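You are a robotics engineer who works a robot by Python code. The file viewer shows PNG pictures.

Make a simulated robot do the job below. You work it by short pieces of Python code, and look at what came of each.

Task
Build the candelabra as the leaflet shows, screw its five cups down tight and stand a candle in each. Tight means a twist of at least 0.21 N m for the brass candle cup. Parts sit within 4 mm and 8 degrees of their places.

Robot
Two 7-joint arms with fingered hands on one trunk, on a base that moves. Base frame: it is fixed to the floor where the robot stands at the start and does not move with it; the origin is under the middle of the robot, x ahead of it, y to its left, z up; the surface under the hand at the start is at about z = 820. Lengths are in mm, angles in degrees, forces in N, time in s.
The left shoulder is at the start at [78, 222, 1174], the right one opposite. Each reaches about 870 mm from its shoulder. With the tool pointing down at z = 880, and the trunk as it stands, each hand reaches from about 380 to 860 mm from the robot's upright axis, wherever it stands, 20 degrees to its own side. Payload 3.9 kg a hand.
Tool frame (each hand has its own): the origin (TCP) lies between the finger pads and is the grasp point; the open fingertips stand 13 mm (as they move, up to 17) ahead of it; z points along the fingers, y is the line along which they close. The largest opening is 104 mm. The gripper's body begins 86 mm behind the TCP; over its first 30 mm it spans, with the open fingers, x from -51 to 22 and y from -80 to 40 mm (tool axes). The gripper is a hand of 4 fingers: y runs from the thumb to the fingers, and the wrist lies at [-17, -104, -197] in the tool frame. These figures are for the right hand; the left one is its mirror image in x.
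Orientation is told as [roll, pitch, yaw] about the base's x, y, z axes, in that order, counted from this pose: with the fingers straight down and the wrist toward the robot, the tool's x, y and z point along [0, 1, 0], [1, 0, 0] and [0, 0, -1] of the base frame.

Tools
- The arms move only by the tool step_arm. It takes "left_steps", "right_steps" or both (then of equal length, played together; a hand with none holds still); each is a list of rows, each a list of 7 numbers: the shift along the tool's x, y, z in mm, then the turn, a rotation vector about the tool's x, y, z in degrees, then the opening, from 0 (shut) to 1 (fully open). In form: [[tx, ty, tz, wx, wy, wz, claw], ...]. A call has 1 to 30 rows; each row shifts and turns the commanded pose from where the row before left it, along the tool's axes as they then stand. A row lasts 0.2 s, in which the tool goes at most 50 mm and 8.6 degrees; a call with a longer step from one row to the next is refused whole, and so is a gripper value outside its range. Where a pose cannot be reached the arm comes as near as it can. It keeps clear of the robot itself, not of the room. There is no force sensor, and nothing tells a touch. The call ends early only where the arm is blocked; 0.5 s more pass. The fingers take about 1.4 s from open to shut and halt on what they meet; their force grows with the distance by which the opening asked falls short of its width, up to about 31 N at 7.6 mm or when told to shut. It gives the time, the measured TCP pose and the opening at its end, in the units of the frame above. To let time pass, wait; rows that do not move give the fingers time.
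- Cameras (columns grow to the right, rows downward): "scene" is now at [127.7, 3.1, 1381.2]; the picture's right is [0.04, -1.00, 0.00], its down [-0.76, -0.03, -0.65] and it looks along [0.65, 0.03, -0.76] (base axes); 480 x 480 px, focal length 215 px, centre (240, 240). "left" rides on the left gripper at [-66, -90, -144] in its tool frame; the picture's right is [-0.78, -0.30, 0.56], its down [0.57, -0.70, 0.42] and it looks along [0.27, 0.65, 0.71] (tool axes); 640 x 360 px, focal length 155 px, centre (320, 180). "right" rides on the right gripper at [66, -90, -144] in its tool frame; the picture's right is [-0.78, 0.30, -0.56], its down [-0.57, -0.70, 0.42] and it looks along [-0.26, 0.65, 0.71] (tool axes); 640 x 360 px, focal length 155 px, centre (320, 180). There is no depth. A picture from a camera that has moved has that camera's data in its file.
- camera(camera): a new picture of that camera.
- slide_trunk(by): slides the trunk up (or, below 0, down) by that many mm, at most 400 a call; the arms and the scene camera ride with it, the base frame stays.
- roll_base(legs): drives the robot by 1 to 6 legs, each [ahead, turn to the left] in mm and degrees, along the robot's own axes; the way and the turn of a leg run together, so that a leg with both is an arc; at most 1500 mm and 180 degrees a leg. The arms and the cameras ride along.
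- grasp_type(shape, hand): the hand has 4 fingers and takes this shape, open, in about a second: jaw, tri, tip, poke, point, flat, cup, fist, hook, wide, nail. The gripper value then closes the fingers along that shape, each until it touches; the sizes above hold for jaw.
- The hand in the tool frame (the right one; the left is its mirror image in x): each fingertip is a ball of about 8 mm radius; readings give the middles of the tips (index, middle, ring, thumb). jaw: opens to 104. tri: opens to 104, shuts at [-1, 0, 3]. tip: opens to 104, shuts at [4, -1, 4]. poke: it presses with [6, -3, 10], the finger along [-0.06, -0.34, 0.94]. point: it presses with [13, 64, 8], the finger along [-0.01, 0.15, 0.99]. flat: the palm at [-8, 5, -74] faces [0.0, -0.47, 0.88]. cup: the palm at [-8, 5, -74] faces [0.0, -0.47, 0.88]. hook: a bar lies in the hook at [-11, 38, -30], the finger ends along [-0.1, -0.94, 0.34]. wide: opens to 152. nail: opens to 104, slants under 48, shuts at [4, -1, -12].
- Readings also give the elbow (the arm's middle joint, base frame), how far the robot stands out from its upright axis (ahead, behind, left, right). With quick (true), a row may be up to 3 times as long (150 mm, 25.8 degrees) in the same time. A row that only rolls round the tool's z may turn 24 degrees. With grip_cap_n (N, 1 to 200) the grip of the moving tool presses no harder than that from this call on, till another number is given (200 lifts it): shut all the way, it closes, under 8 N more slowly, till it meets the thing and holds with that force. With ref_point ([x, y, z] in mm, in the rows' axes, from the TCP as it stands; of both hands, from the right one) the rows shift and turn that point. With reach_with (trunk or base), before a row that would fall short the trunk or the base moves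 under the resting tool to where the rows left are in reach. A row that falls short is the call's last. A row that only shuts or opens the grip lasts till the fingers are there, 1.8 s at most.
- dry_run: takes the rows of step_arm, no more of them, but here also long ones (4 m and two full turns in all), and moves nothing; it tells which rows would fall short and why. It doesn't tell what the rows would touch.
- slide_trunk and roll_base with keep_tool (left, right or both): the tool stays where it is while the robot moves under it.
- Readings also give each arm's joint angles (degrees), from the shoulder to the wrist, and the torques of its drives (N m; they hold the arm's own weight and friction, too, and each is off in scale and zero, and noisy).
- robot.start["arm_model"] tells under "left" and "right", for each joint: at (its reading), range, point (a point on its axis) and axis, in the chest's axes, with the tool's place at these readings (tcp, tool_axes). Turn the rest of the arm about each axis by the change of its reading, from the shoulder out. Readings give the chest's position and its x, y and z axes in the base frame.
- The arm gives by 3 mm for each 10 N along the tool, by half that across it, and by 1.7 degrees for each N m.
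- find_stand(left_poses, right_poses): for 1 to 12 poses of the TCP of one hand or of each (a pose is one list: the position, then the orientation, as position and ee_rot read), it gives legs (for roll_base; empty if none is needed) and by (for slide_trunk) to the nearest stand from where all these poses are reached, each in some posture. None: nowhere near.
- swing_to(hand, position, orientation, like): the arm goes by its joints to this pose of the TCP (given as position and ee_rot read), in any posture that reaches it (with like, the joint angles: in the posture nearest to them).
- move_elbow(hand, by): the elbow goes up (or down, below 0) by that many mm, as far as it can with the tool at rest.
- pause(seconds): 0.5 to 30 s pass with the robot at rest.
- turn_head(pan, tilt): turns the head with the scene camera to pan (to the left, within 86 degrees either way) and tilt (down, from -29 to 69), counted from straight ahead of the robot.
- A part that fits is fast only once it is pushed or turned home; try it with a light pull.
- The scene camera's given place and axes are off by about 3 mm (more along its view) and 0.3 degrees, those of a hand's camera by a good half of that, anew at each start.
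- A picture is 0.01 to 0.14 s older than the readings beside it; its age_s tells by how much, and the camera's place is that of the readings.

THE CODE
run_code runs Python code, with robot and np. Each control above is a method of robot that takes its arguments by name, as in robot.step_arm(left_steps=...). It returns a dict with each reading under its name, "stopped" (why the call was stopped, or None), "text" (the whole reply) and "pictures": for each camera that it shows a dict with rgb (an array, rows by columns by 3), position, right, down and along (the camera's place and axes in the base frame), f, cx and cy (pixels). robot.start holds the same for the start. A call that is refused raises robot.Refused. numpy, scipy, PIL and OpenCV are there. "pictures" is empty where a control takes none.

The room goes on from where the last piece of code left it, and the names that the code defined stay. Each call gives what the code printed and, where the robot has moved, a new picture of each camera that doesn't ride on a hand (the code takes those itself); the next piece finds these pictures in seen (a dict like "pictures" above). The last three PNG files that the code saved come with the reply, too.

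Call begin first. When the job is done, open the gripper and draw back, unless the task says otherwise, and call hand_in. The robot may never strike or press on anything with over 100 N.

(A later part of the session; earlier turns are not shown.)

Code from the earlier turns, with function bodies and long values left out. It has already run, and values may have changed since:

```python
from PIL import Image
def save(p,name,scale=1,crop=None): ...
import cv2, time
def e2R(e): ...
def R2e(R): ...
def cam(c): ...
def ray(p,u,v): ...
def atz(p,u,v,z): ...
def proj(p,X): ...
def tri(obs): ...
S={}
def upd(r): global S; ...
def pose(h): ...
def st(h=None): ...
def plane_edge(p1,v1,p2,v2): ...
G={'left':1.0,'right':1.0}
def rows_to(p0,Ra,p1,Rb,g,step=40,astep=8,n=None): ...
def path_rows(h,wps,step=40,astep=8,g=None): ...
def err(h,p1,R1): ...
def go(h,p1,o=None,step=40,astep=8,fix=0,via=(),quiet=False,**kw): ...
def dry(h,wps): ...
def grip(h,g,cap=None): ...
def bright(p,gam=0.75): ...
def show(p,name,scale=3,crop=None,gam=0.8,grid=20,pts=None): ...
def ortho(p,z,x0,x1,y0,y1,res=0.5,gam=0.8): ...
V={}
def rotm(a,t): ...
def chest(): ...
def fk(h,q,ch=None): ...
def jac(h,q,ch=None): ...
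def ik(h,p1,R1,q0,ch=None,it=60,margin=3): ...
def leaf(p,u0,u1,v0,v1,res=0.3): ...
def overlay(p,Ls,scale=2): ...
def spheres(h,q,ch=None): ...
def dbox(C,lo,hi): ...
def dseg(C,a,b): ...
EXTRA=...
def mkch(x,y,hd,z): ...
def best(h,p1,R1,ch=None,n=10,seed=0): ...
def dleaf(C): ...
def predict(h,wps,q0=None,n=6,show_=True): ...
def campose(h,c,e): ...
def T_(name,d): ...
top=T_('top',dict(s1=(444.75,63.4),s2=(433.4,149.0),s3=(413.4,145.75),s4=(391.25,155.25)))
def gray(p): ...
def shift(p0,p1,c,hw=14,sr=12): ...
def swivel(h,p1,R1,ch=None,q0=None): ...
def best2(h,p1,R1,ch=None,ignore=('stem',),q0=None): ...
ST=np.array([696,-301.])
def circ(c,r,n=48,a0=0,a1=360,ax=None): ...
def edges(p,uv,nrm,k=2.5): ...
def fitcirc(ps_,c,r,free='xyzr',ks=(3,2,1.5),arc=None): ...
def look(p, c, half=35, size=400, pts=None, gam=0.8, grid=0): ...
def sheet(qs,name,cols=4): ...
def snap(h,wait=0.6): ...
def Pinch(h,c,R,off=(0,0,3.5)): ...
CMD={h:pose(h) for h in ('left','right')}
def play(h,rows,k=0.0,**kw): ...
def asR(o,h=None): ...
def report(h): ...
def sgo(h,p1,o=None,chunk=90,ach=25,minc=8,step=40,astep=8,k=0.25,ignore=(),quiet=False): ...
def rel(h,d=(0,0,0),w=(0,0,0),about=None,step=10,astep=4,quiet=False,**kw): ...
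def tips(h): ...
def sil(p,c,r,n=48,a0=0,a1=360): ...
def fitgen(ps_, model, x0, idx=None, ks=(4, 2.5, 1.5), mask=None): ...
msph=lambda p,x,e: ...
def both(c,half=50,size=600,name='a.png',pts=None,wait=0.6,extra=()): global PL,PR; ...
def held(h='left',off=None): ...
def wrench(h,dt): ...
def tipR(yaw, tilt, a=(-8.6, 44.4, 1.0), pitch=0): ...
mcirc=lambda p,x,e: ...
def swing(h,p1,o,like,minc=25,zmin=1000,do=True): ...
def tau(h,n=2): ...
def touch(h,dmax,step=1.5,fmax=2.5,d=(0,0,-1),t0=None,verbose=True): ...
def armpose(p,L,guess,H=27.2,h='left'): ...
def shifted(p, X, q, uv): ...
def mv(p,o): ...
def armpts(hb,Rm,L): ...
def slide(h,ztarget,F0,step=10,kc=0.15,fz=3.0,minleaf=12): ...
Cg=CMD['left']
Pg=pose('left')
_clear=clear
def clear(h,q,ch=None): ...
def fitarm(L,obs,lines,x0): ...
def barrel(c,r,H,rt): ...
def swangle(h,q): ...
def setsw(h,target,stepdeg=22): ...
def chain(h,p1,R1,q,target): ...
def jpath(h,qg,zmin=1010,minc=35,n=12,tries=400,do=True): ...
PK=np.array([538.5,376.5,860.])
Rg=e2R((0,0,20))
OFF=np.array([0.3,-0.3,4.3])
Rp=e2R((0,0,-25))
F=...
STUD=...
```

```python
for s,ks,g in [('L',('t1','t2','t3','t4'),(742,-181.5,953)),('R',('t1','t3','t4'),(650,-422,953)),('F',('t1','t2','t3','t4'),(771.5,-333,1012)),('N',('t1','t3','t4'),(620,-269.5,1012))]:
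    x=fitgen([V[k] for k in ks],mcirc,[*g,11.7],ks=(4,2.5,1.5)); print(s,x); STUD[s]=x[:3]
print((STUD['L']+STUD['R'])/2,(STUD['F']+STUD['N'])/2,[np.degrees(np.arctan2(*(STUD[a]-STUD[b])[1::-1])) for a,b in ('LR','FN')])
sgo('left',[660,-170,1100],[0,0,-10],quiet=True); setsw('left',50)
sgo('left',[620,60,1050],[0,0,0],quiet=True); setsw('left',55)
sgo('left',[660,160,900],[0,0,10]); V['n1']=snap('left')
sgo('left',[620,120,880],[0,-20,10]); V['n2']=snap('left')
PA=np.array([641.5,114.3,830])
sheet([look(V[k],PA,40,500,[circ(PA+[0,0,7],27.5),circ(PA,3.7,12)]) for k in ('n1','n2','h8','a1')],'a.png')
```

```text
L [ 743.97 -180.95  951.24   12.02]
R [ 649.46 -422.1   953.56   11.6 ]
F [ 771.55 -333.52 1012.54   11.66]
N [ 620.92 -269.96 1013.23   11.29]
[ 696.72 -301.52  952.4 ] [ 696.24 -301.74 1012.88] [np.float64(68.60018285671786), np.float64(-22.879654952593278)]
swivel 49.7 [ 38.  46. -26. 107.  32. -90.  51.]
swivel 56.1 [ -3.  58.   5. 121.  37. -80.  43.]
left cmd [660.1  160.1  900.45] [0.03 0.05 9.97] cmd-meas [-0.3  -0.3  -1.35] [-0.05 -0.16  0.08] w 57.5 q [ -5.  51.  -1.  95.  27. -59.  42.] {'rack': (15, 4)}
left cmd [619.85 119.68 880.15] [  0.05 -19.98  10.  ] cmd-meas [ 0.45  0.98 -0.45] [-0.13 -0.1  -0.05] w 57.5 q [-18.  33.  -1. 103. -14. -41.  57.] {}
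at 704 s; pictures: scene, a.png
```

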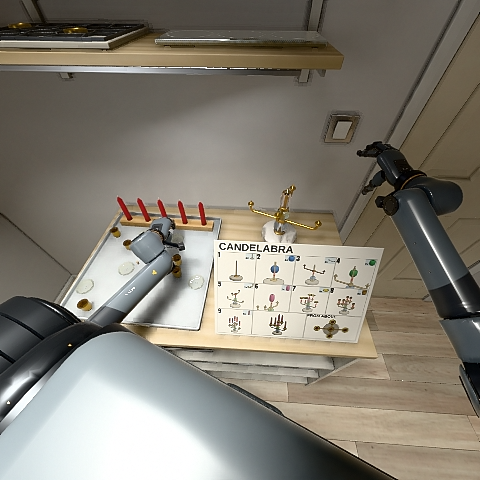

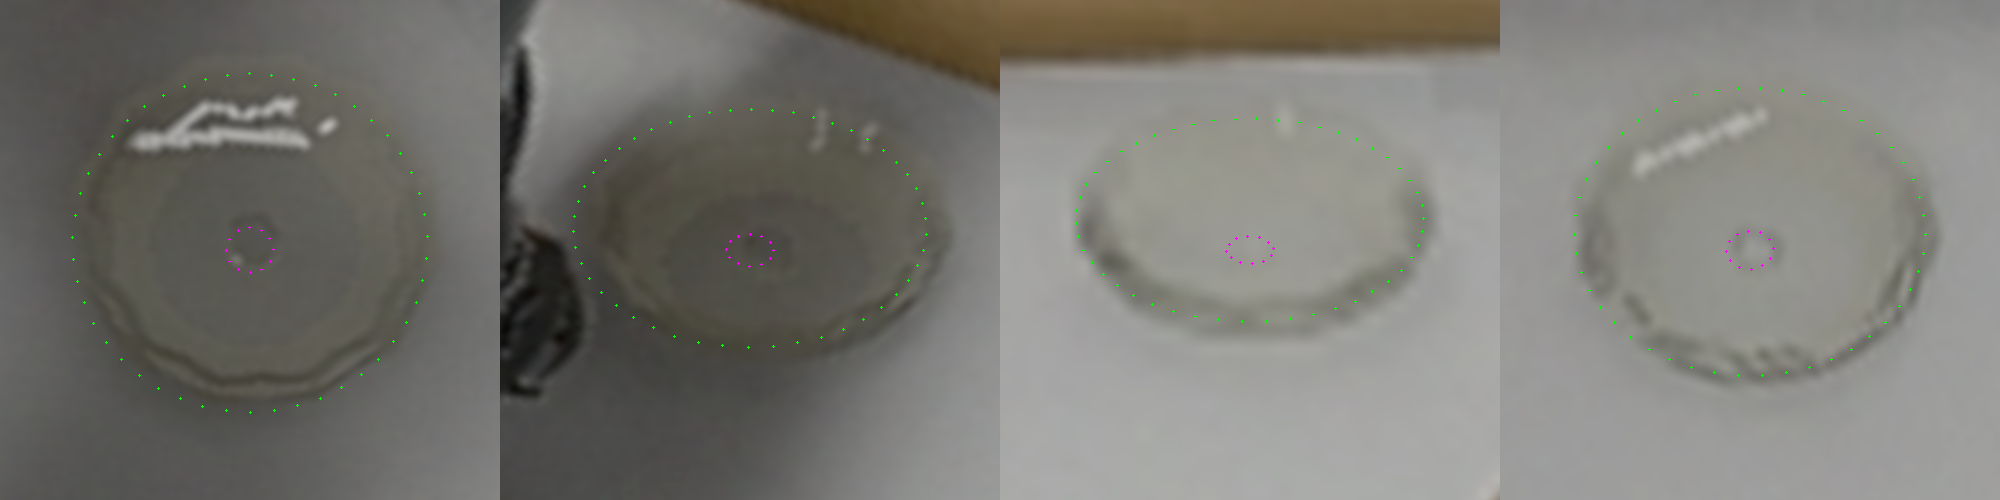

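```python
sgo('left',[580,170,980],[0,0,10],quiet=True); V['k1']=snap('left')
sgo('left',[600,370,980],[0,0,10],quiet=True); V['k2']=snap('left')
sgo('left',[470,420,960],[0,0,20],quiet=True); V['k3']=snap('left')
sheet([show(V[k],None,2.5,(260,0,640,360)) for k in ('k1','k2')],'a.png',2)
Image.fromarray(np.hstack([ortho(V[k],830,300,760,-50,430,0.75) for k in ('k1','k2','k3')])).save('b.png')
```

```text
at 713 s; pictures: scene, a.png, b.png
```

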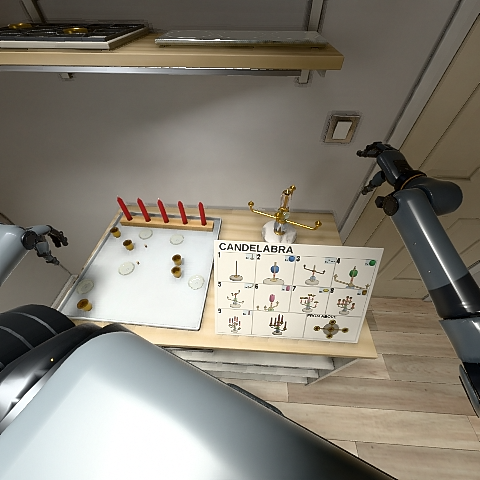

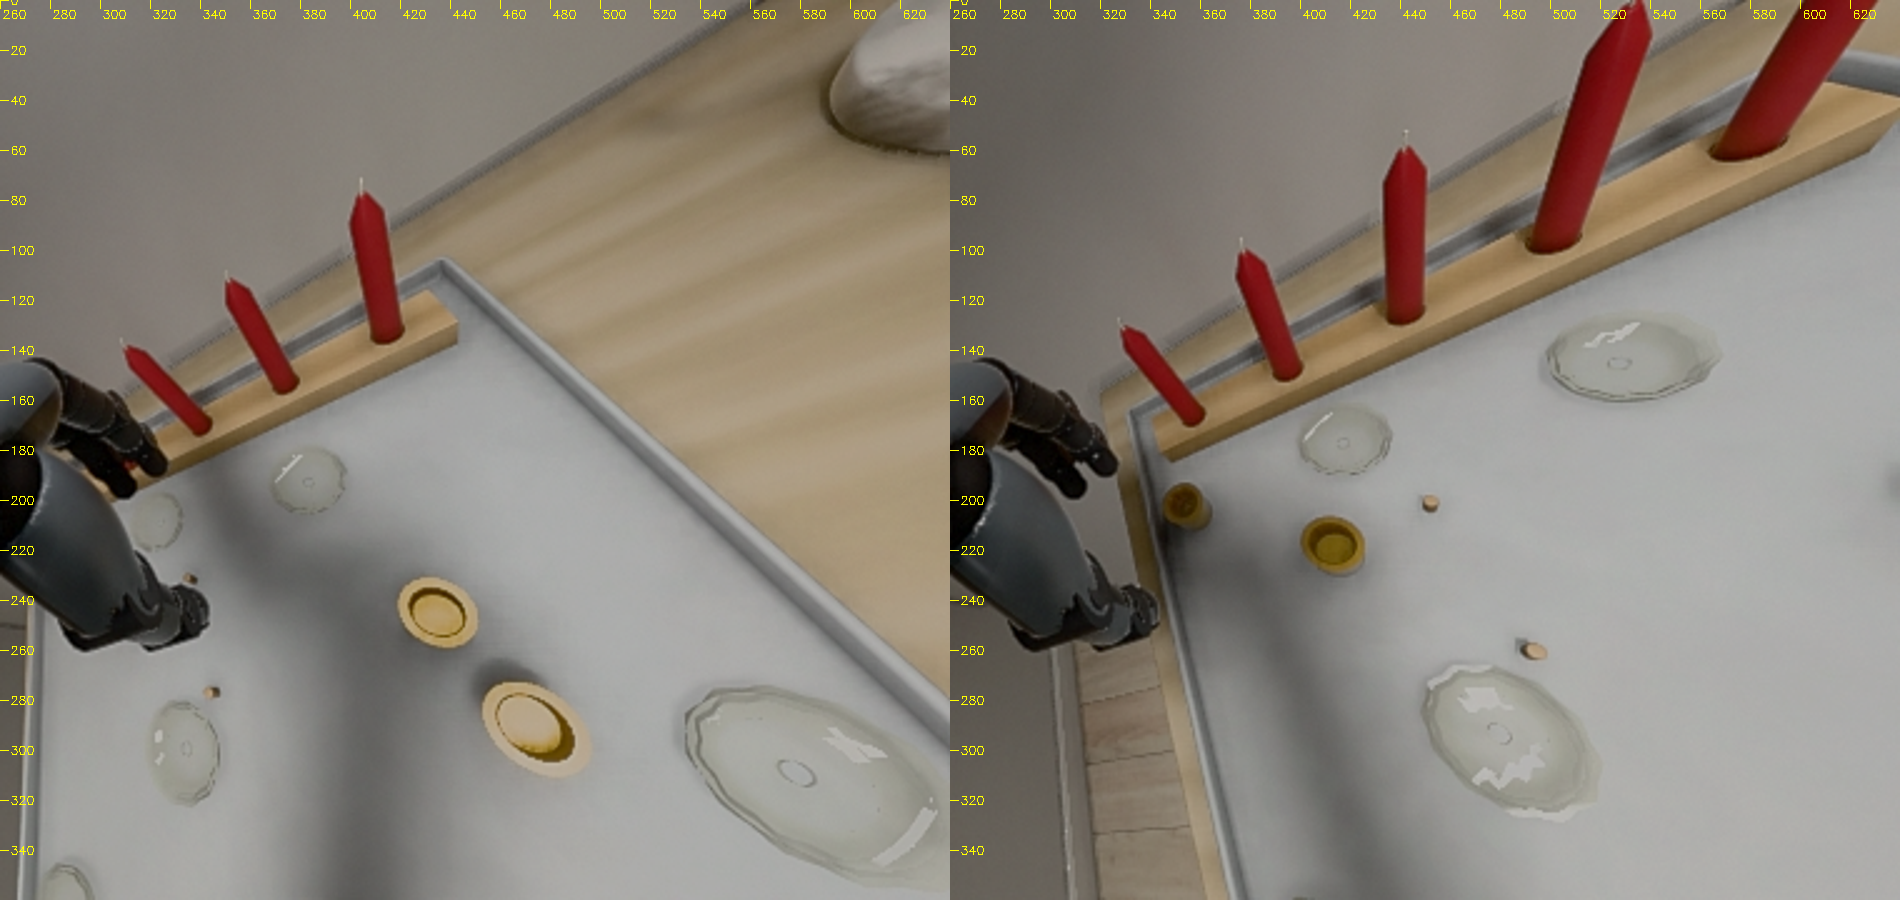

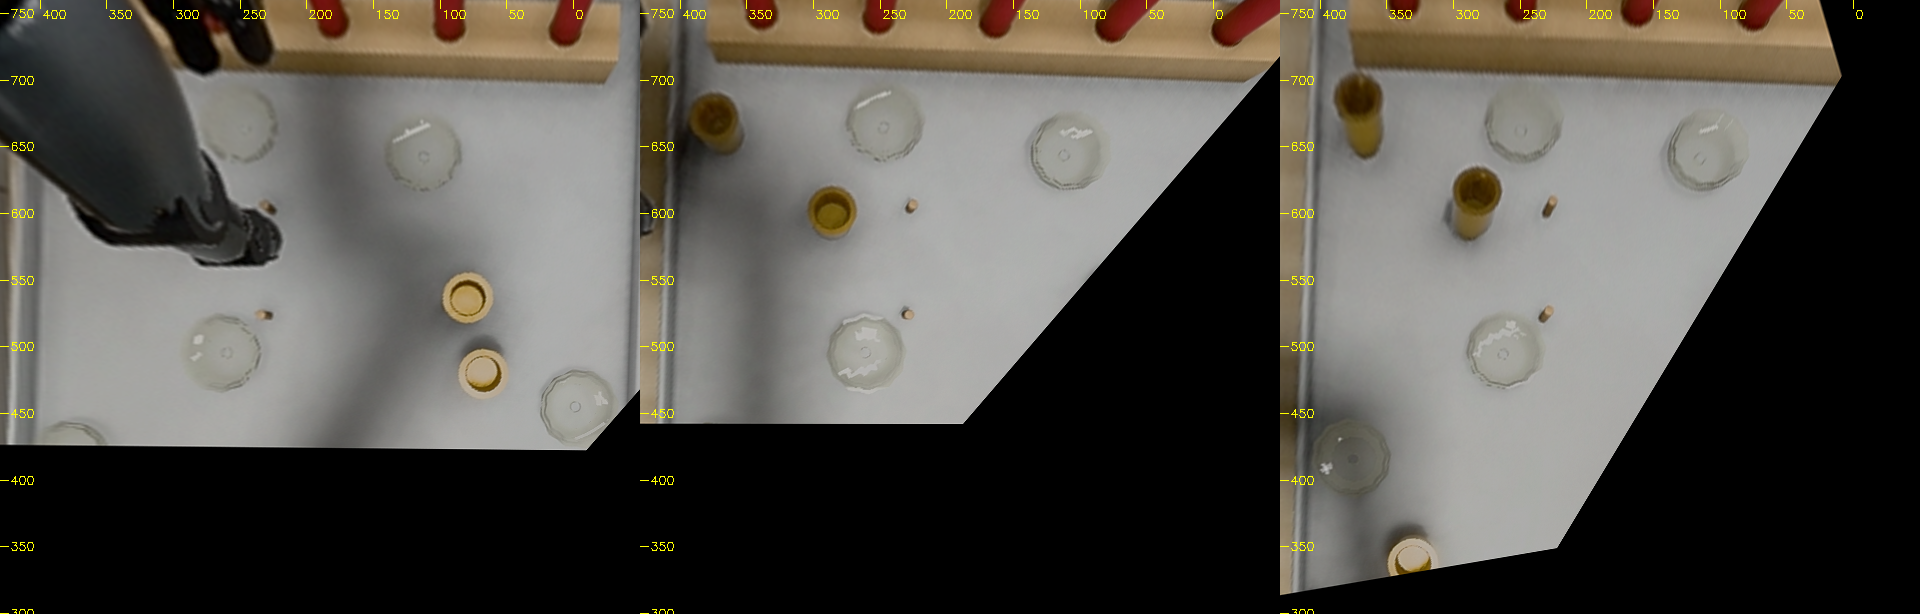

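```python
CT=[T_('c1',dict(k1=(404.4,76.5),l2=(367.7,67.5),b1=(427.5,83))),T_('c2',dict(k1=(351.2,112),a1=(390.5,51.5),l2=(325,104))),T_('c3',dict(k1=(310.4,138.5),k2=(442.4,58.5),a1=(339,84))),T_('c4',dict(k2=(377.6,100),a1=(301.5,108.5),l1=(324,103))),T_('c5',dict(k2=(329.6,130.5),a1=(273,126.5),l1=(289,133.5)))]
CAND=[c[:2].copy() for c in CT]
def setrack(idx): EXTRA['rack']=[((*CAND[i],830),(*CAND[i],960),10) for i in idx]+[((712,-20,845),(724,372,845),15)]
setrack(range(5))
_sph0=spheres
def spheres(h,q,ch=None):
    L=_sph0(h,q,ch);p,R,_,_=fk(h,q,ch);ft=np.array(S[h+'_fingertips']);F=[];sx=1 if h=='right' else -1
    for i,t in enumerate(ft):
        if t[2]>-25:
            sg=1 if i<3 else -1
            if i<3: pts=[(t,8.5),(t+[0,7,-22],9.5),(np.array([t[0]+2*sx,t[1]*0.6+26,-48]),10),(np.array([t[0],32,-75]),12)]
            else: pts=[(t,9),(t+[0,-10,-22],11),(np.array([0,t[1]*0.5-22,-52]),15),(np.array([0,-32,-75]),18)]
        else: pts=[(t,9),(np.array([t[0],20,-40]),11),(np.array([t[0],30,-70]),12)]
        F+=[(*(p+R@a),r,6) for a,r in pts]
    return np.vstack([L,F])
_cl0=_clear
def clear(h,q,ch=None):
    L=spheres(h,q,ch);C=L[:,:3];r=L[:,3];f=L[:,4]==6
    o={'leaf':dleaf(C)-r,'shelf':dbox(C,(598,-335,1383),(880,900,1440))-r,'wall':875-C[:,0]-r,'table':dbox(C,(255,-550,0),(880,440,835))-r+f*100}
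    for k,segs in EXTRA.items():
        if segs: o[k]=np.min([dseg(C,a,b)-rr for a,b,rr in segs],0)-r
    if ch is None:
        g='right' if h=='left' else 'left';B=spheres(g,S[g+'_joint angles']);o['other']=(np.linalg.norm(C[:,None]-B[None,:,:3],axis=-1)-B[None,:,3]).min(1)-r
    return {k:(int(v.min()),int(L[v.argmin(),4])) for k,v in o.items()}
PANS={'A':(642.5,112.3),'B':(664,247.5),'C':(495,260.5),'D':(454.5,-1.5),'E':(415.5,375.5)}
CUPS={'a':(535.5,79),'b':(479,68),'c':(595,286),'d':(660,366),'e':(340,330)}
def setcups(ks): EXTRA['cups']=[((*CUPS[k],835),(*CUPS[k],856),17) for k in ks]
setcups('abcde'); EXTRA['pegs']=[((603,228,830),(603,228,836),4),((524,230,830),(524,230,836),4)]
grip('left',0.75,cap=8)
for n,ys in dict(A=(30,45,60,75),B=(45,60,70),C=(0,20,40,60),D=(-40,-20,0,15),E=(-10,10,30)).items():
    for y in ys:
        b=best2('left',[*PANS[n],841],e2R((0,0,y)),ignore=('table',),q0=np.array([-20,50,15,105,35,-55,40.])); print(n,y,b[1],int(b[2]),b[3].round(0),{k:v for k,v in b[4].items() if v[0]<30})
```

```text
c1 [717.27  14.22 971.11] [[-0.1, 1.0], [1.0, -0.1], [-0.4, -0.9]]
c2 [720.33  93.99 971.35] [[-0.5, 0.1], [-0.2, -0.5], [0.8, 0.2]]
c3 [725.18 173.41 970.62] [[-0.6, -0.2], [0.0, 1.0], [0.5, -0.4]]
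c4 [726.72 254.19 971.23] [[0.1, 1.1], [0.0, -0.3], [-0.3, -0.5]]
c5 [730.85 334.38 970.81] [[-0.1, 1.0], [0.1, -0.1], [-0.1, -0.7]]
left w 78.7 [[-11.3, 46.2, 4.8], [10.7, 46.1, 3.7], [29.7, -7.9, -53.7], [0.6, -48.1, 3.8]]
A 30 1 47 [ -1.  36.  -7.  91.   3. -67.  65.] {'rack': (1, 6), 'cups': (28, 6)}
A 45 7 38 [  3.  32.  -7.  87.  -4. -77.  77.] {'rack': (7, 6)}
A 60 16 29 [  8.  27.  -5.  82.  -9. -85.  86.] {'rack': (16, 6)}
A 75 15 27 [ 17.  10.  13.  72. -30. -88.  86.] {'leaf': (22, 1), 'rack': (15, 5)}
B 45 -6 50 [  4.  34.   9.  74.   2. -65.  60.] {'rack': (-6, 6), 'pegs': (17, 6)}
B 60 0 42 [  8.  36.   3.  71.  -0. -73.  77.] {'rack': (0, 6), 'pegs': (29, 6)}
B 70 7 37 [ 12.  34.   4.  66.  -4. -78.  84.] {'rack': (7, 6), 'cups': (26, 6)}
C 0 13 25 [-40.  46.  15. 107.  39. -38.  19.] {'cups': (22, 6), 'pegs': (13, 6)}
C 20 23 29 [-36.  38.  14. 109.  18. -49.  43.] {'cups': (23, 6), 'pegs': (27, 6)}
C 40 25 34 [-31.  32.  12. 108.   4. -62.  63.] {'cups': (25, 6)}
C 60 38 38 [-24.  28.  12. 106.  -5. -76.  78.] {}
D -40 31 25 [  0.  93. -59. 118. -18. -16.  93.] {}
D -20 26 21 [  50.   93. -116.  122.  -25.  -35.  125.] {'cups': (26, 6)}
D 0 17 19 [-31.   6.  -7. 124. -11. -60.  25.] {'leaf': (17, 5), 'cups': (19, 6)}
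D 15 -3 22 [-29.   3. -10. 121. -24. -65.  43.] {'leaf': (-3, 5), 'cups': (17, 6)}
E -10 31 27 [-39.  31.  41.  97.  69. -55. -36.] {}
E 10 12 26 [-39.  25.  38. 103.  48. -50.  -8.] {'cups': (12, 6)}
E 30 2 25 [-40.  24.  32. 106.  26. -49.  25.] {'cups': (2, 6)}
at 714 s; pictures: scene
```

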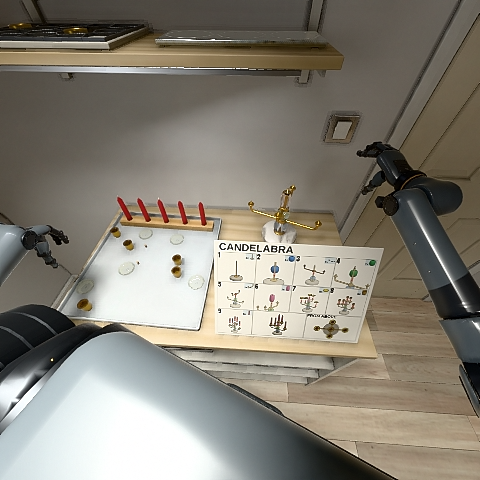

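```python
def findring(p,c,r=3.7,sr=5,res=0.2):
    c=np.asarray(c,float);n=int((sr+r+2.5)/res);g=np.arange(-n,n+1)*res;X,Y=np.meshgrid(g,g,indexing='ij')
    uv=proj(p,c+np.stack([X,Y,0*X],-1))-0.5;a=cv2.remap(np.asarray(p['rgb']).astype(np.float32).mean(2),uv[...,0].astype(np.float32),uv[...,1].astype(np.float32),cv2.INTER_CUBIC)
    m=int((r+2.4)/res);rr=np.hypot(*np.meshgrid(np.arange(-m,m+1)*res,np.arange(-m,m+1)*res));w=0.7
    t=-(1-((rr-r)/w)**2)*np.exp(-0.5*((rr-r)/w)**2);t-=t.mean()
    s=cv2.matchTemplate(a,t.astype(np.float32),cv2.TM_CCOEFF_NORMED);i,j=np.unravel_index(s.argmax(),s.shape)
    return c+[(i-(n-m))*res,(j-(n-m))*res,0],float(s.max())
def pan_approach(n,yaw):
    global Rg,pc
    Rg=e2R((0,0,yaw));pc=np.array([*PANS[n],830.]);G['left']=0.63
    sgo('left',Pinch('left',pc+[0,0,110],Rg,(0.5,0,0)),Rg,quiet=True); sgo('left',Pinch('left',pc+[0,0,50],Rg,(0.5,0,0)),Rg,quiet=True,step=20,k=0.4,minc=3)
    p=snap('left');x,s=findring(p,pc);print('ring',x,s);qa=look(p,pc,40,500,[circ(x,3.7,12),circ(x+[0,0,8],28)])
    if s>0.4: pc=x
    sgo('left',Pinch('left',pc+[0,0,19],Rg,(0.5,-0.3,0)),Rg,step=10,k=0.4,minc=0); rel('left',(0,0,-5),quiet=True)
    hit,t0=touch('left',9,1.5,1.5); rel('left',(0,0,2.0),quiet=True)
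    p=snap('left');x,s=findring(p,pc);P,R=pose('left');print('ring',x,s,'tool',R.T@(x-P),'px',proj(p,x),tips('left')[:,2]);V['pan_pre']=p
    sheet([qa,look(p,pc,40,500,[circ(x,3.7,12),circ(x+[0,0,8],28),tips('left')])],'a.png',2)
grip('left',0.63,cap=8); pan_approach('C',35)
```

```text
left w 64.2 [[-11.0, 41.5, 4.3], [10.9, 39.4, 4.5], [29.7, -7.9, -53.7], [-0.4, -39.9, 3.4]]
ring [496.6 261.1 830. ] 0.1938762664794922
left cmd [495.36 260.32 849.2 ] [ 0.08  0.   35.04] cmd-meas [ 0.26 -0.08 -0.3 ] [-0.1  -0.07 -0.06] w 65.6 q [-33.  33.  14. 110.   7. -60.  58.] {'cups': (29, 6), 'pegs': (37, 6)}
  z 842.7 842.5 F [-0.   -0.1   0.11]
  z 841.2 840.1 F [ 0.56  0.32 -0.69]
  z 839.7 839.8 F [-0.07 -0.05  0.02]
  z 838.2 839.6 F [0.43 0.26 0.23]
  z 836.7 839.9 F [-0.17  0.27  2.94]
ring [496.  260.7 830. ] 0.16175641119480133 tool [-1.06  0.23  9.1 ] px [326.2 213.2] [834.83 835.61 892.89 836.33]
at 730 s; pictures: scene, a.png
```

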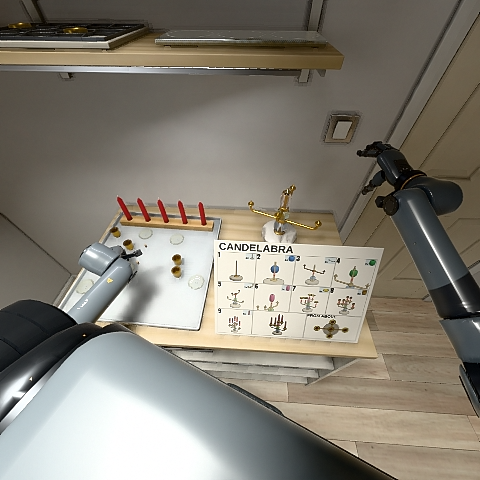

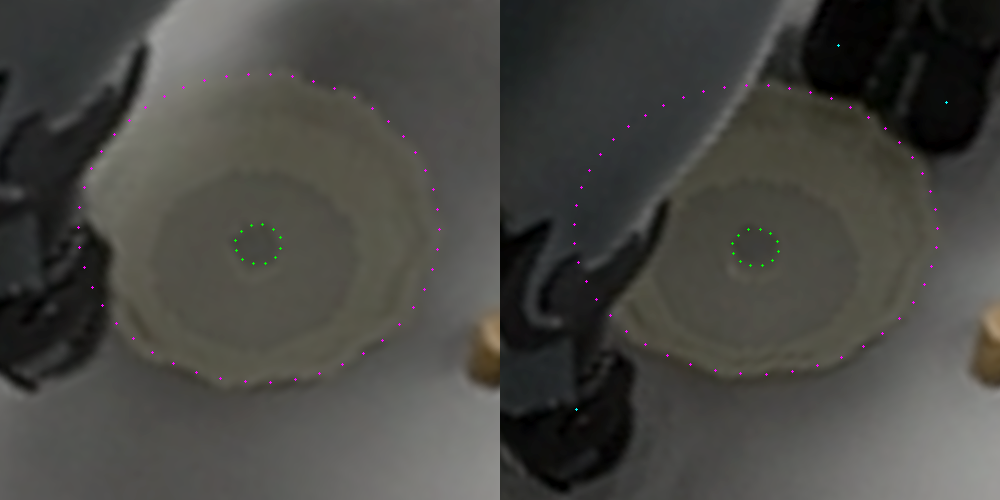

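```python
def pan_grab(up=1.2):
    global Cg,Pg,PT
    rel('left',(0,0,up),quiet=True); grip('left',0.0,cap=8); p1=snap('left',1.2); Cg=CMD['left'];Pg=pose('left');print(S['left_grip_width'],S['left_fingertips'])
    x,s=findring(p1,pc);PT=Pg[1].T@(x-Pg[0]);print('tool',PT,s)
    rel('left',(0,0,8),step=4,quiet=True); rel('left',(0,0,32),step=10,quiet=True); p2=snap('left',1);print(S['left_grip_width'],S['left_fingertips'])
    y=held(off=PT); V['pan_g']=p1;V['pan_l']=p2
    sheet([look(p1,x,40,600,[circ(x,3.7,12),circ(x+[0,0,8],28)]),look(p2,y,40,600,[circ(y,3.7,12),circ(y+[0,0,8],28)])],'a.png',2)
pan_grab()
```

```text
left w 48.5 [[-10.1, 32.7, 4.3], [10.9, 31.3, 4.4], [28.8, -7.1, -60.1], [-0.1, -33.6, 2.6]]
48.4 [[-10.7, 31.3, 3.9], [10.9, 31.3, 4.4], [29.8, -4.3, -64.9], [-0.1, -33.6, 2.6]]
tool [-0.5  -3.65  9.6 ] 0.1349242627620697
48.4 [[-10.7, 31.3, 3.9], [10.9, 31.3, 4.4], [29.8, -4.3, -64.9], [-0.1, -33.6, 2.6]]
at 736 s; pictures: scene, a.png
```

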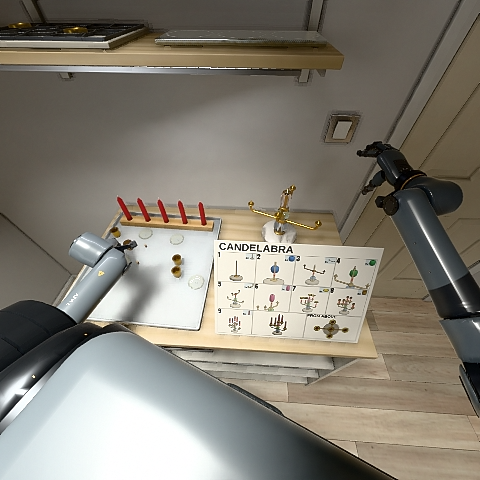

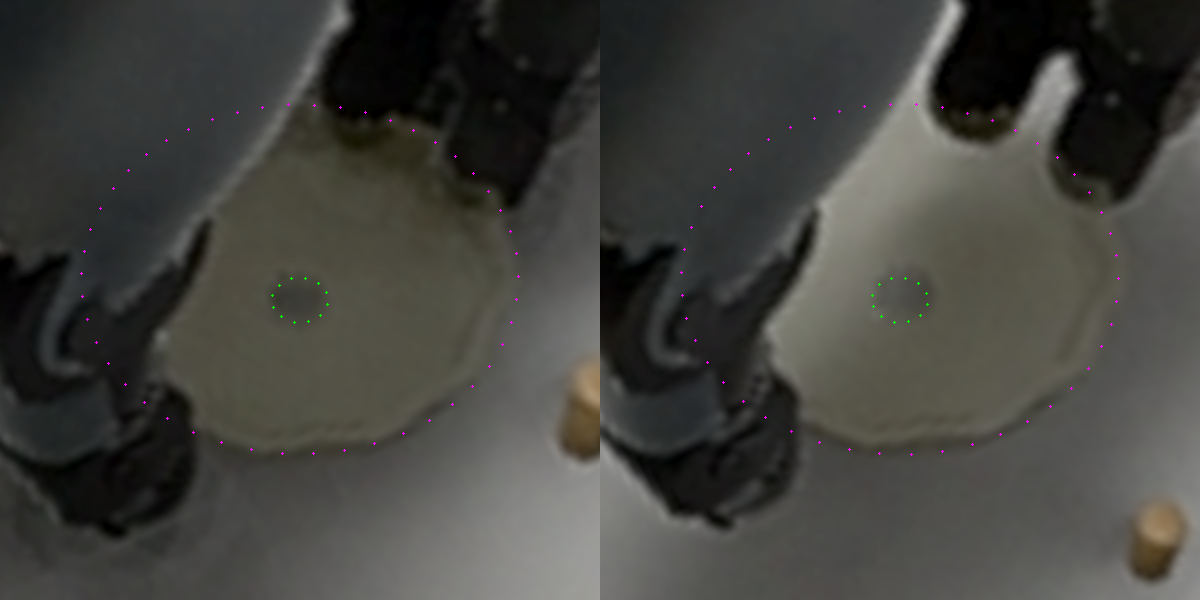

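```python
STUD['C']=np.array([696.4,-301.6,1048.5]); STUD['L'][2]=952.5
EXTRA['arms']=[((*STUD[s][:2],STUD[s][2]-34),(*STUD[s][:2],STUD[s][2]-4),12) for s in 'LRFN']+[((*STUD['L'][:2],919),(*STUD['R'][:2],919),5),((*STUD['F'][:2],978),(*STUD['N'][:2],978),5)]
for s,ys in dict(F=(-55,-45,-35,0),N=(-80,-65,-50,-20,20),L=(-60,-40,-20,0),R=(-80,-70,-55,-40),C=(-60,-40)).items():
    for y in ys:
        b=best2('left',STUD[s]+[0,0,13],e2R((0,0,y)),ignore=('arms',) if s!='C' else ('stem',))
        print(s,y,None if b is None else (b[1],int(b[2]),round(swangle('left',b[3])),b[3].round(0),{k:v for k,v in b[4].items() if v[0]<45}))
```

```text
F -55 (19, 27, 67, array([ 78.,  22., -58.,  29.,  83., -52., -17.]), {'stem': (19, 6)})
F -45 (13, 39, 64, array([ 73.,  26., -57.,  42.,  69., -51.,   4.]), {'stem': (13, 6)})
F -35 (9, 43, 58, array([ 70.,  25., -54.,  46.,  55., -54.,  20.]), {'stem': (9, 6)})
F 0 (14, 36, 47, array([ 71.,  17., -54.,  39.,  33., -66.,  61.]), {'stem': (14, 6)})
N -80 (19, 50, 84, array([ 60.,  58., -59.,  94.,  89., -53., -16.]), {'stem': (19, 6)})
N -65 (19, 44, 74, array([ 51.,  55., -51., 100.,  69., -56.,   7.]), {'stem': (19, 6)})
N -50 (13, 41, 67, array([ 45.,  51., -46., 103.,  52., -62.,  26.]), {'stem': (13, 6)})
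N -20 (14, 32, 50, array([ 39.,  37., -40., 103.,  26., -82.,  52.]), {'leaf': (24, 1), 'stem': (14, 6)})
N 20 (19, 29, 99, array([ 81.,  49., -89., 100.,  53., -86., 116.]), {'stem': (19, 6)})
L -60 (65, 65, 83, array([ 58.,  52., -58.,  67.,  89., -48., -19.]), {})
L -40 (75, 66, 73, array([ 50.,  51., -52.,  76.,  61., -49.,  15.]), {})
L -20 (57, 60, 73, array([ 50.,  51., -56.,  80.,  44., -54.,  46.]), {})
L 0 (52, 52, 79, array([ 56.,  50., -65.,  79.,  39., -63.,  73.]), {})
R -80 (29, 46, 83, array([ 72.,  23., -68.,  51.,  92., -48., -25.]), {'stem': (29, 3)})
R -70 (34, 49, 79, array([ 70.,  26., -68.,  59.,  79., -45.,  -5.]), {'stem': (34, 4)})
R -55 (43, 50, 76, array([ 67.,  27., -69.,  66.,  60., -46.,  23.]), {'stem': (43, 4)})
R -40 (44, 51, 102, array([ 81.,  30., -95.,  70.,  61., -40.,  57.]), {'other': (44, 5)})
C -60 (50, 57, 73, array([ 64.,  46., -54.,  78.,  74., -58.,   3.]), {})
C -40 (48, 50, 64, array([ 58.,  42., -49.,  83.,  52., -65.,  29.]), {})
at 736 s; pictures: none, as the robot has not moved
```

```python
def to_cand(yaw,sw=65,z=1100,R=None):
    p=CMD['left'][0]; y0=R2e(CMD['left'][1])[2]
    sgo('left',[min(p[0],640)+max(0,500-p[0])*0.6,p[1]+max(0,90-p[1])*0.5,1010],None,quiet=True,step=30,minc=0)
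    sgo('left',[590,60,1080],(0,0,(y0+yaw)/2),quiet=True,step=35)
    sgo('left',[660,-160,z],(0,0,yaw) if R is None else R,quiet=True,step=35); setsw('left',sw)
def to_tray():
    p=CMD['left'][0]
    sgo('left',[660,-160,max(1100,min(p[2],1115))],(0,0,np.clip(R2e(CMD['left'][1])[2],-40,10)),quiet=True); setsw('left',48)
    sgo('left',[600,70,1050],(0,0,0),quiet=True); setsw('left',55)
def over(s,yaw,off,gap):
    R=e2R((0,0,yaw));t=Pinch('left',STUD[s]+[0,0,13.5+gap],R,off)
    sgo('left',[t[0],t[1],max(1100,t[2])],R,quiet=True,step=30); sgo('left',t+[0,0,15],R,quiet=True,step=20,minc=4,k=0.3); sgo('left',t,R,step=6,minc=4,k=0.3)
def panview(s,half=36,size=700):
    tipz=STUD[s]+[0,0,13.5]
    f=lambda p:[np.vstack([circ(held(off=PT),3.7,12),circ(held(off=PT)+[0,0,8],28)]),np.vstack([tipz,circ(STUD[s],11.8,16)])]
    return both(tipz,half,size,pts=f)
to_cand(-48); over('F',-48,PT,3+4); qs=panview('F')
```

```text
swivel 62.4 [ 38.  59. -26. 105.  64. -71.  12.]
left cmd [ 773.72 -335.9  1042.15] [  0.06   0.09 -48.  ] cmd-meas [1.52 0.   1.15] [-0.25 -0.04  0.  ] w 48.3 q [ 72.  22. -43.  38.  60. -57.  -4.] {'stem': (19, 6), 'arms': (23, 6)}
at 753 s; pictures: scene, a.png
```

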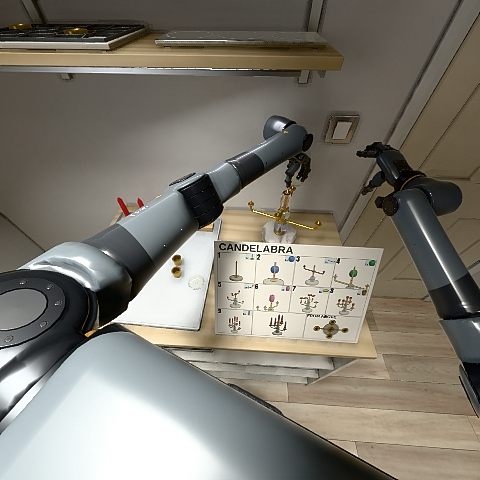

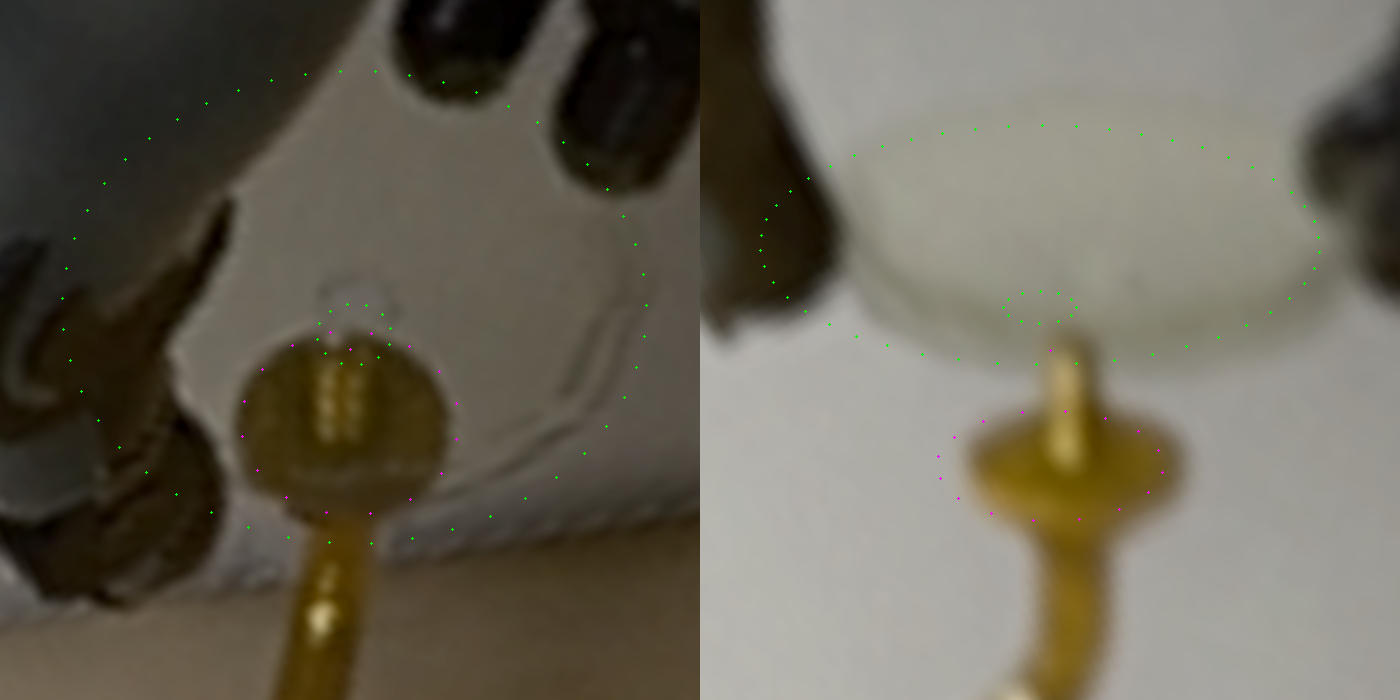

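```python
def enh(q,sig=40,gain=4):
    a=np.asarray(q['rgb']).astype(np.float32);a=cv2.GaussianBlur(a,(0,0),2);m=cv2.medianBlur(np.asarray(q['rgb']),2*sig+1).astype(np.float32)
    return np.clip(128+gain*(a-m)+0.3*(m-128),0,255).astype(np.uint8)
def avg(h,n=6):
    ps_=[cam(h) for i in range(n)];p=dict(ps_[-1]);p['rgb']=np.mean([x['rgb'] for x in ps_],0).round().astype(np.uint8);return p
def relpos(qs,Xref,refs,objs):
    qq=[shifted(q,Xref,q,uv)[0] for q,uv in zip(qs,refs)];X,e=tri([(q,*uv) for q,uv in zip(qq,objs)]);print('obj-ref',X-Xref,np.array(e).round(1).tolist());return X-Xref
print(S['left_fingertips'],S['left_grip_width'])
a,b=cam('left'),cam('left'); print(np.abs(a['rgb'].astype(int)-b['rgb']).mean())
PL=avg('left');PR=avg('right');tipz=STUD['F']+[0,0,13.5];qs=[look(p,tipz,36,700) for p in (PL,PR)]
sheet([enh(q) for q in qs],'a.png',2)
relpos(qs,STUD['F'],[(343,423),(376,466)],[(360,305),(400,282)])
```

```text
[[-9.6, 31.9, 4.2], [11.1, 32.1, 3.8], [29.8, -4.3, -64.9], [0.4, -32.9, 1.5]] 48.3
6.882207754629629
obj-ref [ 0.42 -2.07 21.51] [[2.0, -3.9], [-3.5, 2.4]]
at 753 s; pictures: a.png
```

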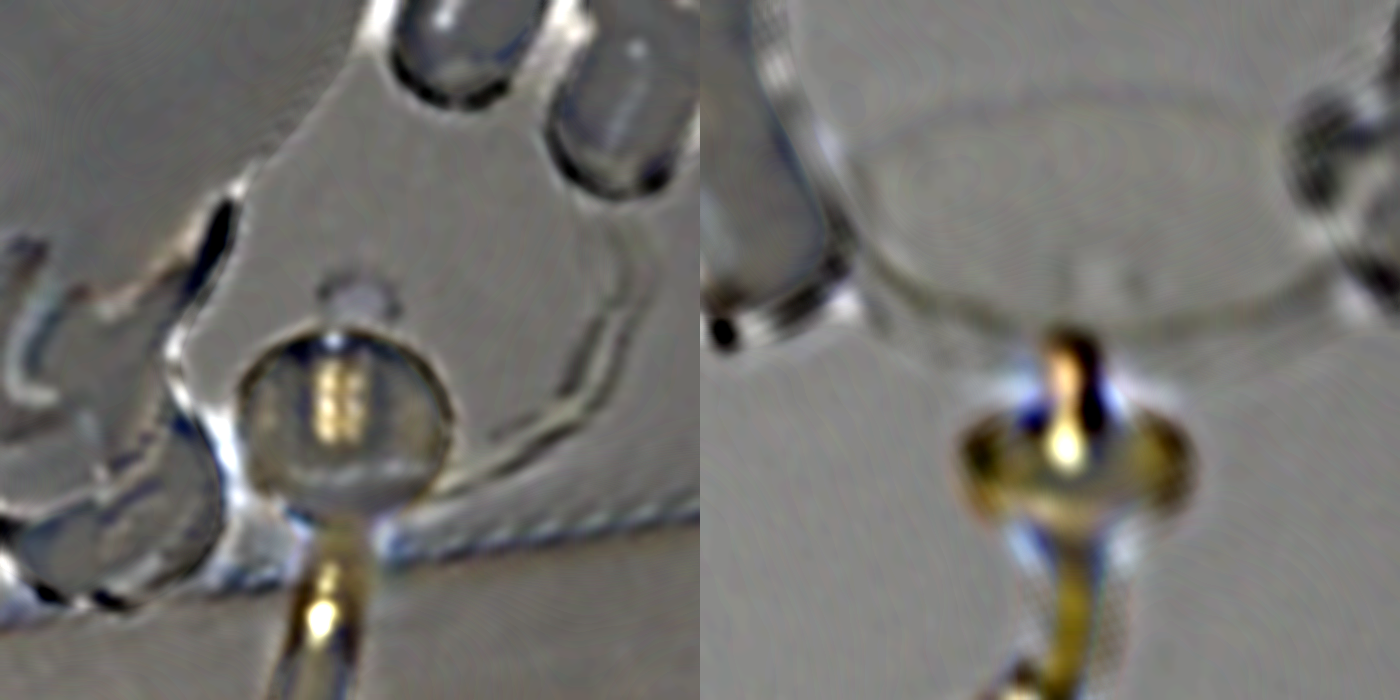

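```python
def panview(s,half=30,size=600,wait=0.8):
    global PL,PR,qs
    upd(robot.pause(seconds=wait));PL=avg('left',4);PR=avg('right',4);tipz=STUD[s]+[0,0,13.5]
    qs=[look(p,tipz,half,size,gam=0.7) for p in (PL,PR)]
    ims=[q['img'] for q in qs]+[enh(q) for q in qs]
    for a in ims:
        for t in range(0,size,50): cv2.line(a,(t,0),(t,6+6*(t%100==0)),(255,255,0),1);cv2.line(a,(0,t),(6+6*(t%100==0),t),(255,255,0),1)
    sheet(ims,'a.png',2)
rel('left',(-0.5,2.2,-4),step=3); panview('F')
```

```text
left cmd [ 773.22 -333.7  1038.14] [  0.06   0.09 -48.  ] cmd-meas [ 1.12 -0.5  -0.66] [-0.24  0.1   0.  ] w 48.3 q [ 71.  22. -43.  39.  60. -57.  -4.] {'stem': (17, 6), 'arms': (22, 6)}
at 755 s; pictures: scene, a.png
```

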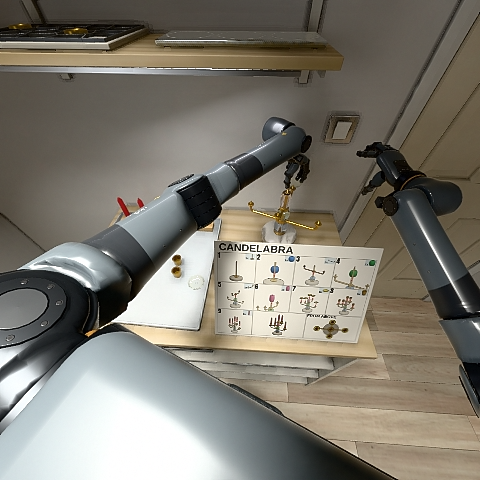

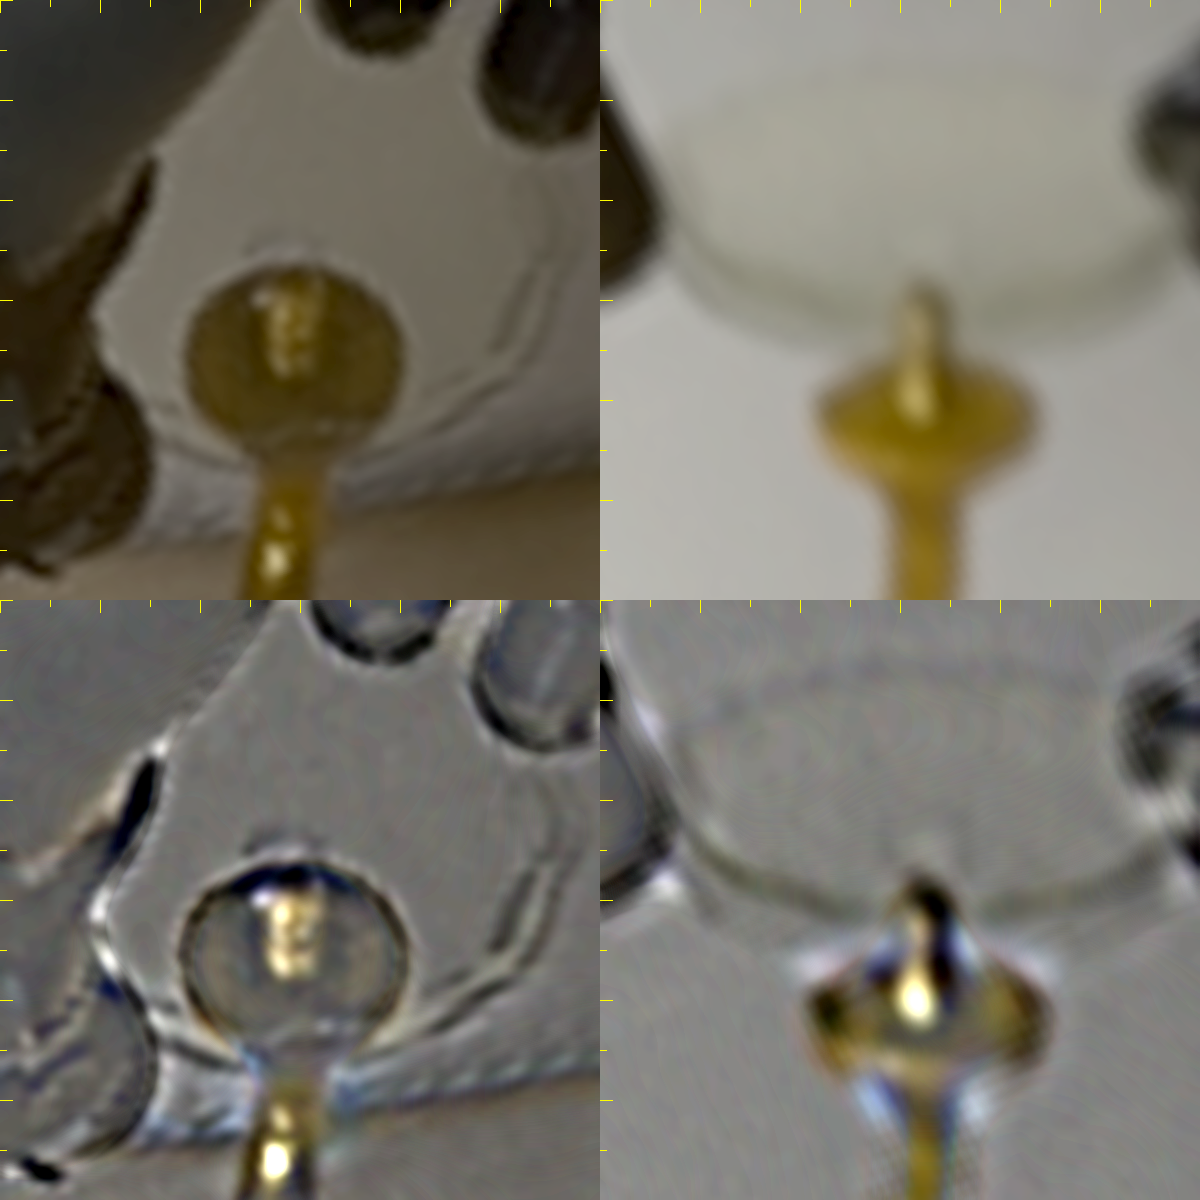

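```python
rel('left',(-0.7,-0.3,-1),quiet=True); z0=CMD['left'][0][2]
hit,t0=touch('left',19,1.2,1.5); print(hit,z0-CMD['left'][0][2]); panview('F')
```

```text
z 1035.9 1036.2 F [-0.    0.08  0.13]
  z 1034.7 1035.6 F [-0.12  0.2   0.18]
  z 1033.5 1034.4 F [0.11 0.14 0.03]
  z 1032.3 1033.0 F [ 0.14  0.08 -0.26]
  z 1031.1 1031.6 F [0.14 0.08 0.02]
  z 1029.9 1030.9 F [-0.03 -0.01 -0.1 ]
  z 1028.7 1028.9 F [-0.07  0.33  0.03]
  z 1027.5 1027.8 F [ 0.   -0.01 -0.18]
  z 1026.3 1026.9 F [-0.2   0.33  0.26]
  z 1025.1 1025.8 F [-0.06  0.13  0.07]
  z 1023.9 1024.4 F [ 0.07 -0.01  0.78]
  z 1022.7 1022.7 F [-0.02  0.36  1.52]
True 14.400003187710581
at 777 s; pictures: scene, a.png
```

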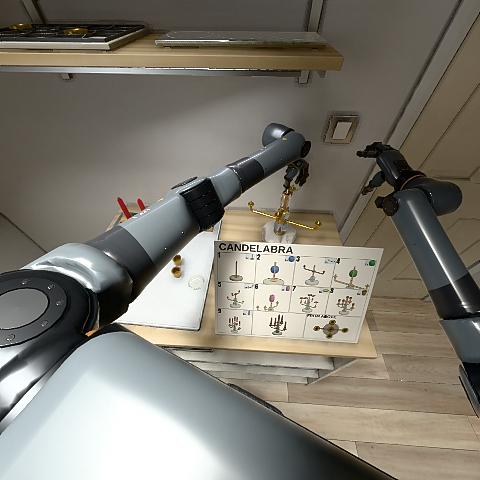

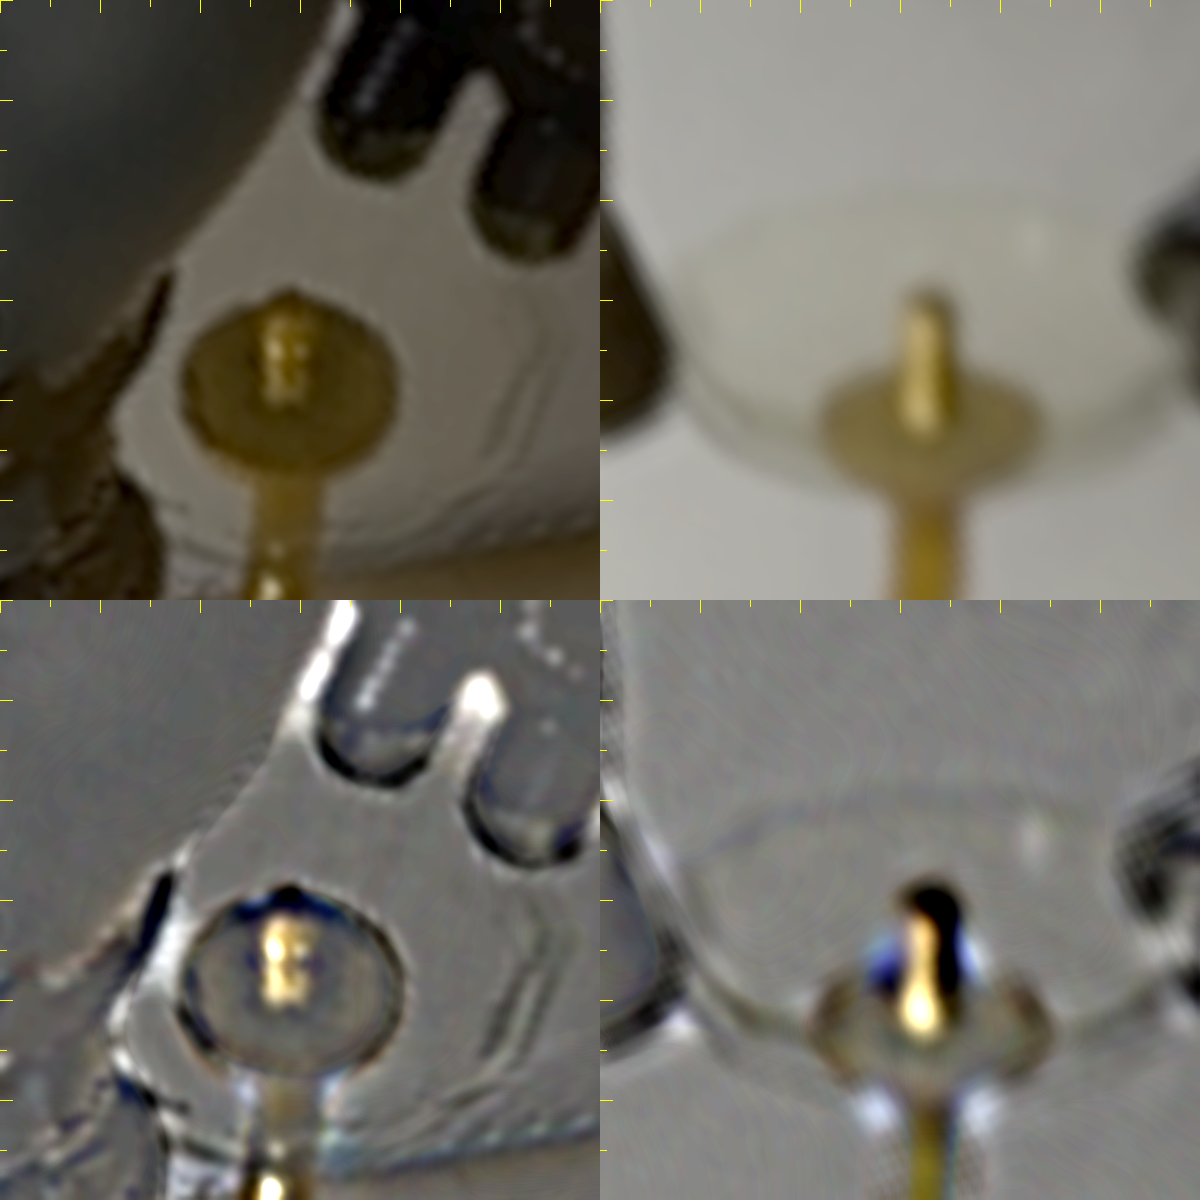

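```python
def pan_release(s):
    rel('left',(0,0,1.0),quiet=True); print('final',CMD['left'][0],pose('left')[0],STUD[s]); grip('left',0.6); rel('left',(0,0,12),step=6,quiet=True); rel('left',(0,0,1100-CMD['left'][0][2]),step=25,quiet=True)
    EXTRA.setdefault('pans',[]).append((STUD[s]+[0,0,4],STUD[s]+[0,0,5],6)); 
    p=STUD[s]
    for a in range(0,360,45):
        c0=p+[24*np.cos(np.radians(a)),24*np.sin(np.radians(a)),6];c1=p+[24*np.cos(np.radians(a+45)),24*np.sin(np.radians(a+45)),6];EXTRA['pans'].append((c0,c1,5))
    pl_=snap('left');sheet([look(x,STUD[s]+[0,0,5],45,500) for x in (pl_,cam('right'))],'b.png',2)
pan_release('F'); to_tray(); pan_approach('A',58)
```

```text
final [ 772.52 -334.   1023.74] [ 773.6 -334.8 1023.5] [ 771.55 -333.52 1012.54]
left w 60.8 [[-10.1, 38.4, 4.3], [11.5, 38.5, 4.7], [30.5, -6.9, -54.8], [0.1, -40.0, 2.2]]
swivel 50.0 [ 34.  50. -18. 106.  52. -80.  18.]
swivel 53.7 [ -8.  55.   9. 124.  36. -81.  41.]
ring [645.1 110.5 830. ] 0.2443789392709732
left cmd [642.81 112.38 849.2 ] [-0.08  0.04 57.92] cmd-meas [ 0.41 -0.12 -0.3 ] [0.11 0.07 0.12] w 63.2 q [  7.  38. -14.  86.   2. -86.  93.] {'rack': (20, 6)}
  z 842.7 842.6 F [-0.24 -0.1   0.39]
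  z 841.2 841.6 F [-0.13 -0.06  0.2 ]
  z 839.7 839.6 F [-0.05  0.07  0.2 ]
  z 838.2 839.4 F [-0.5   0.14  2.74]
ring [643.5 112.5 830. ] 0.23001015186309814 tool [ 0.1  -0.86 10.1 ] px [327.79 211.89] [837.05 836.25 894.04 837.3 ]
at 804 s; pictures: scene, b.png, a.png
```

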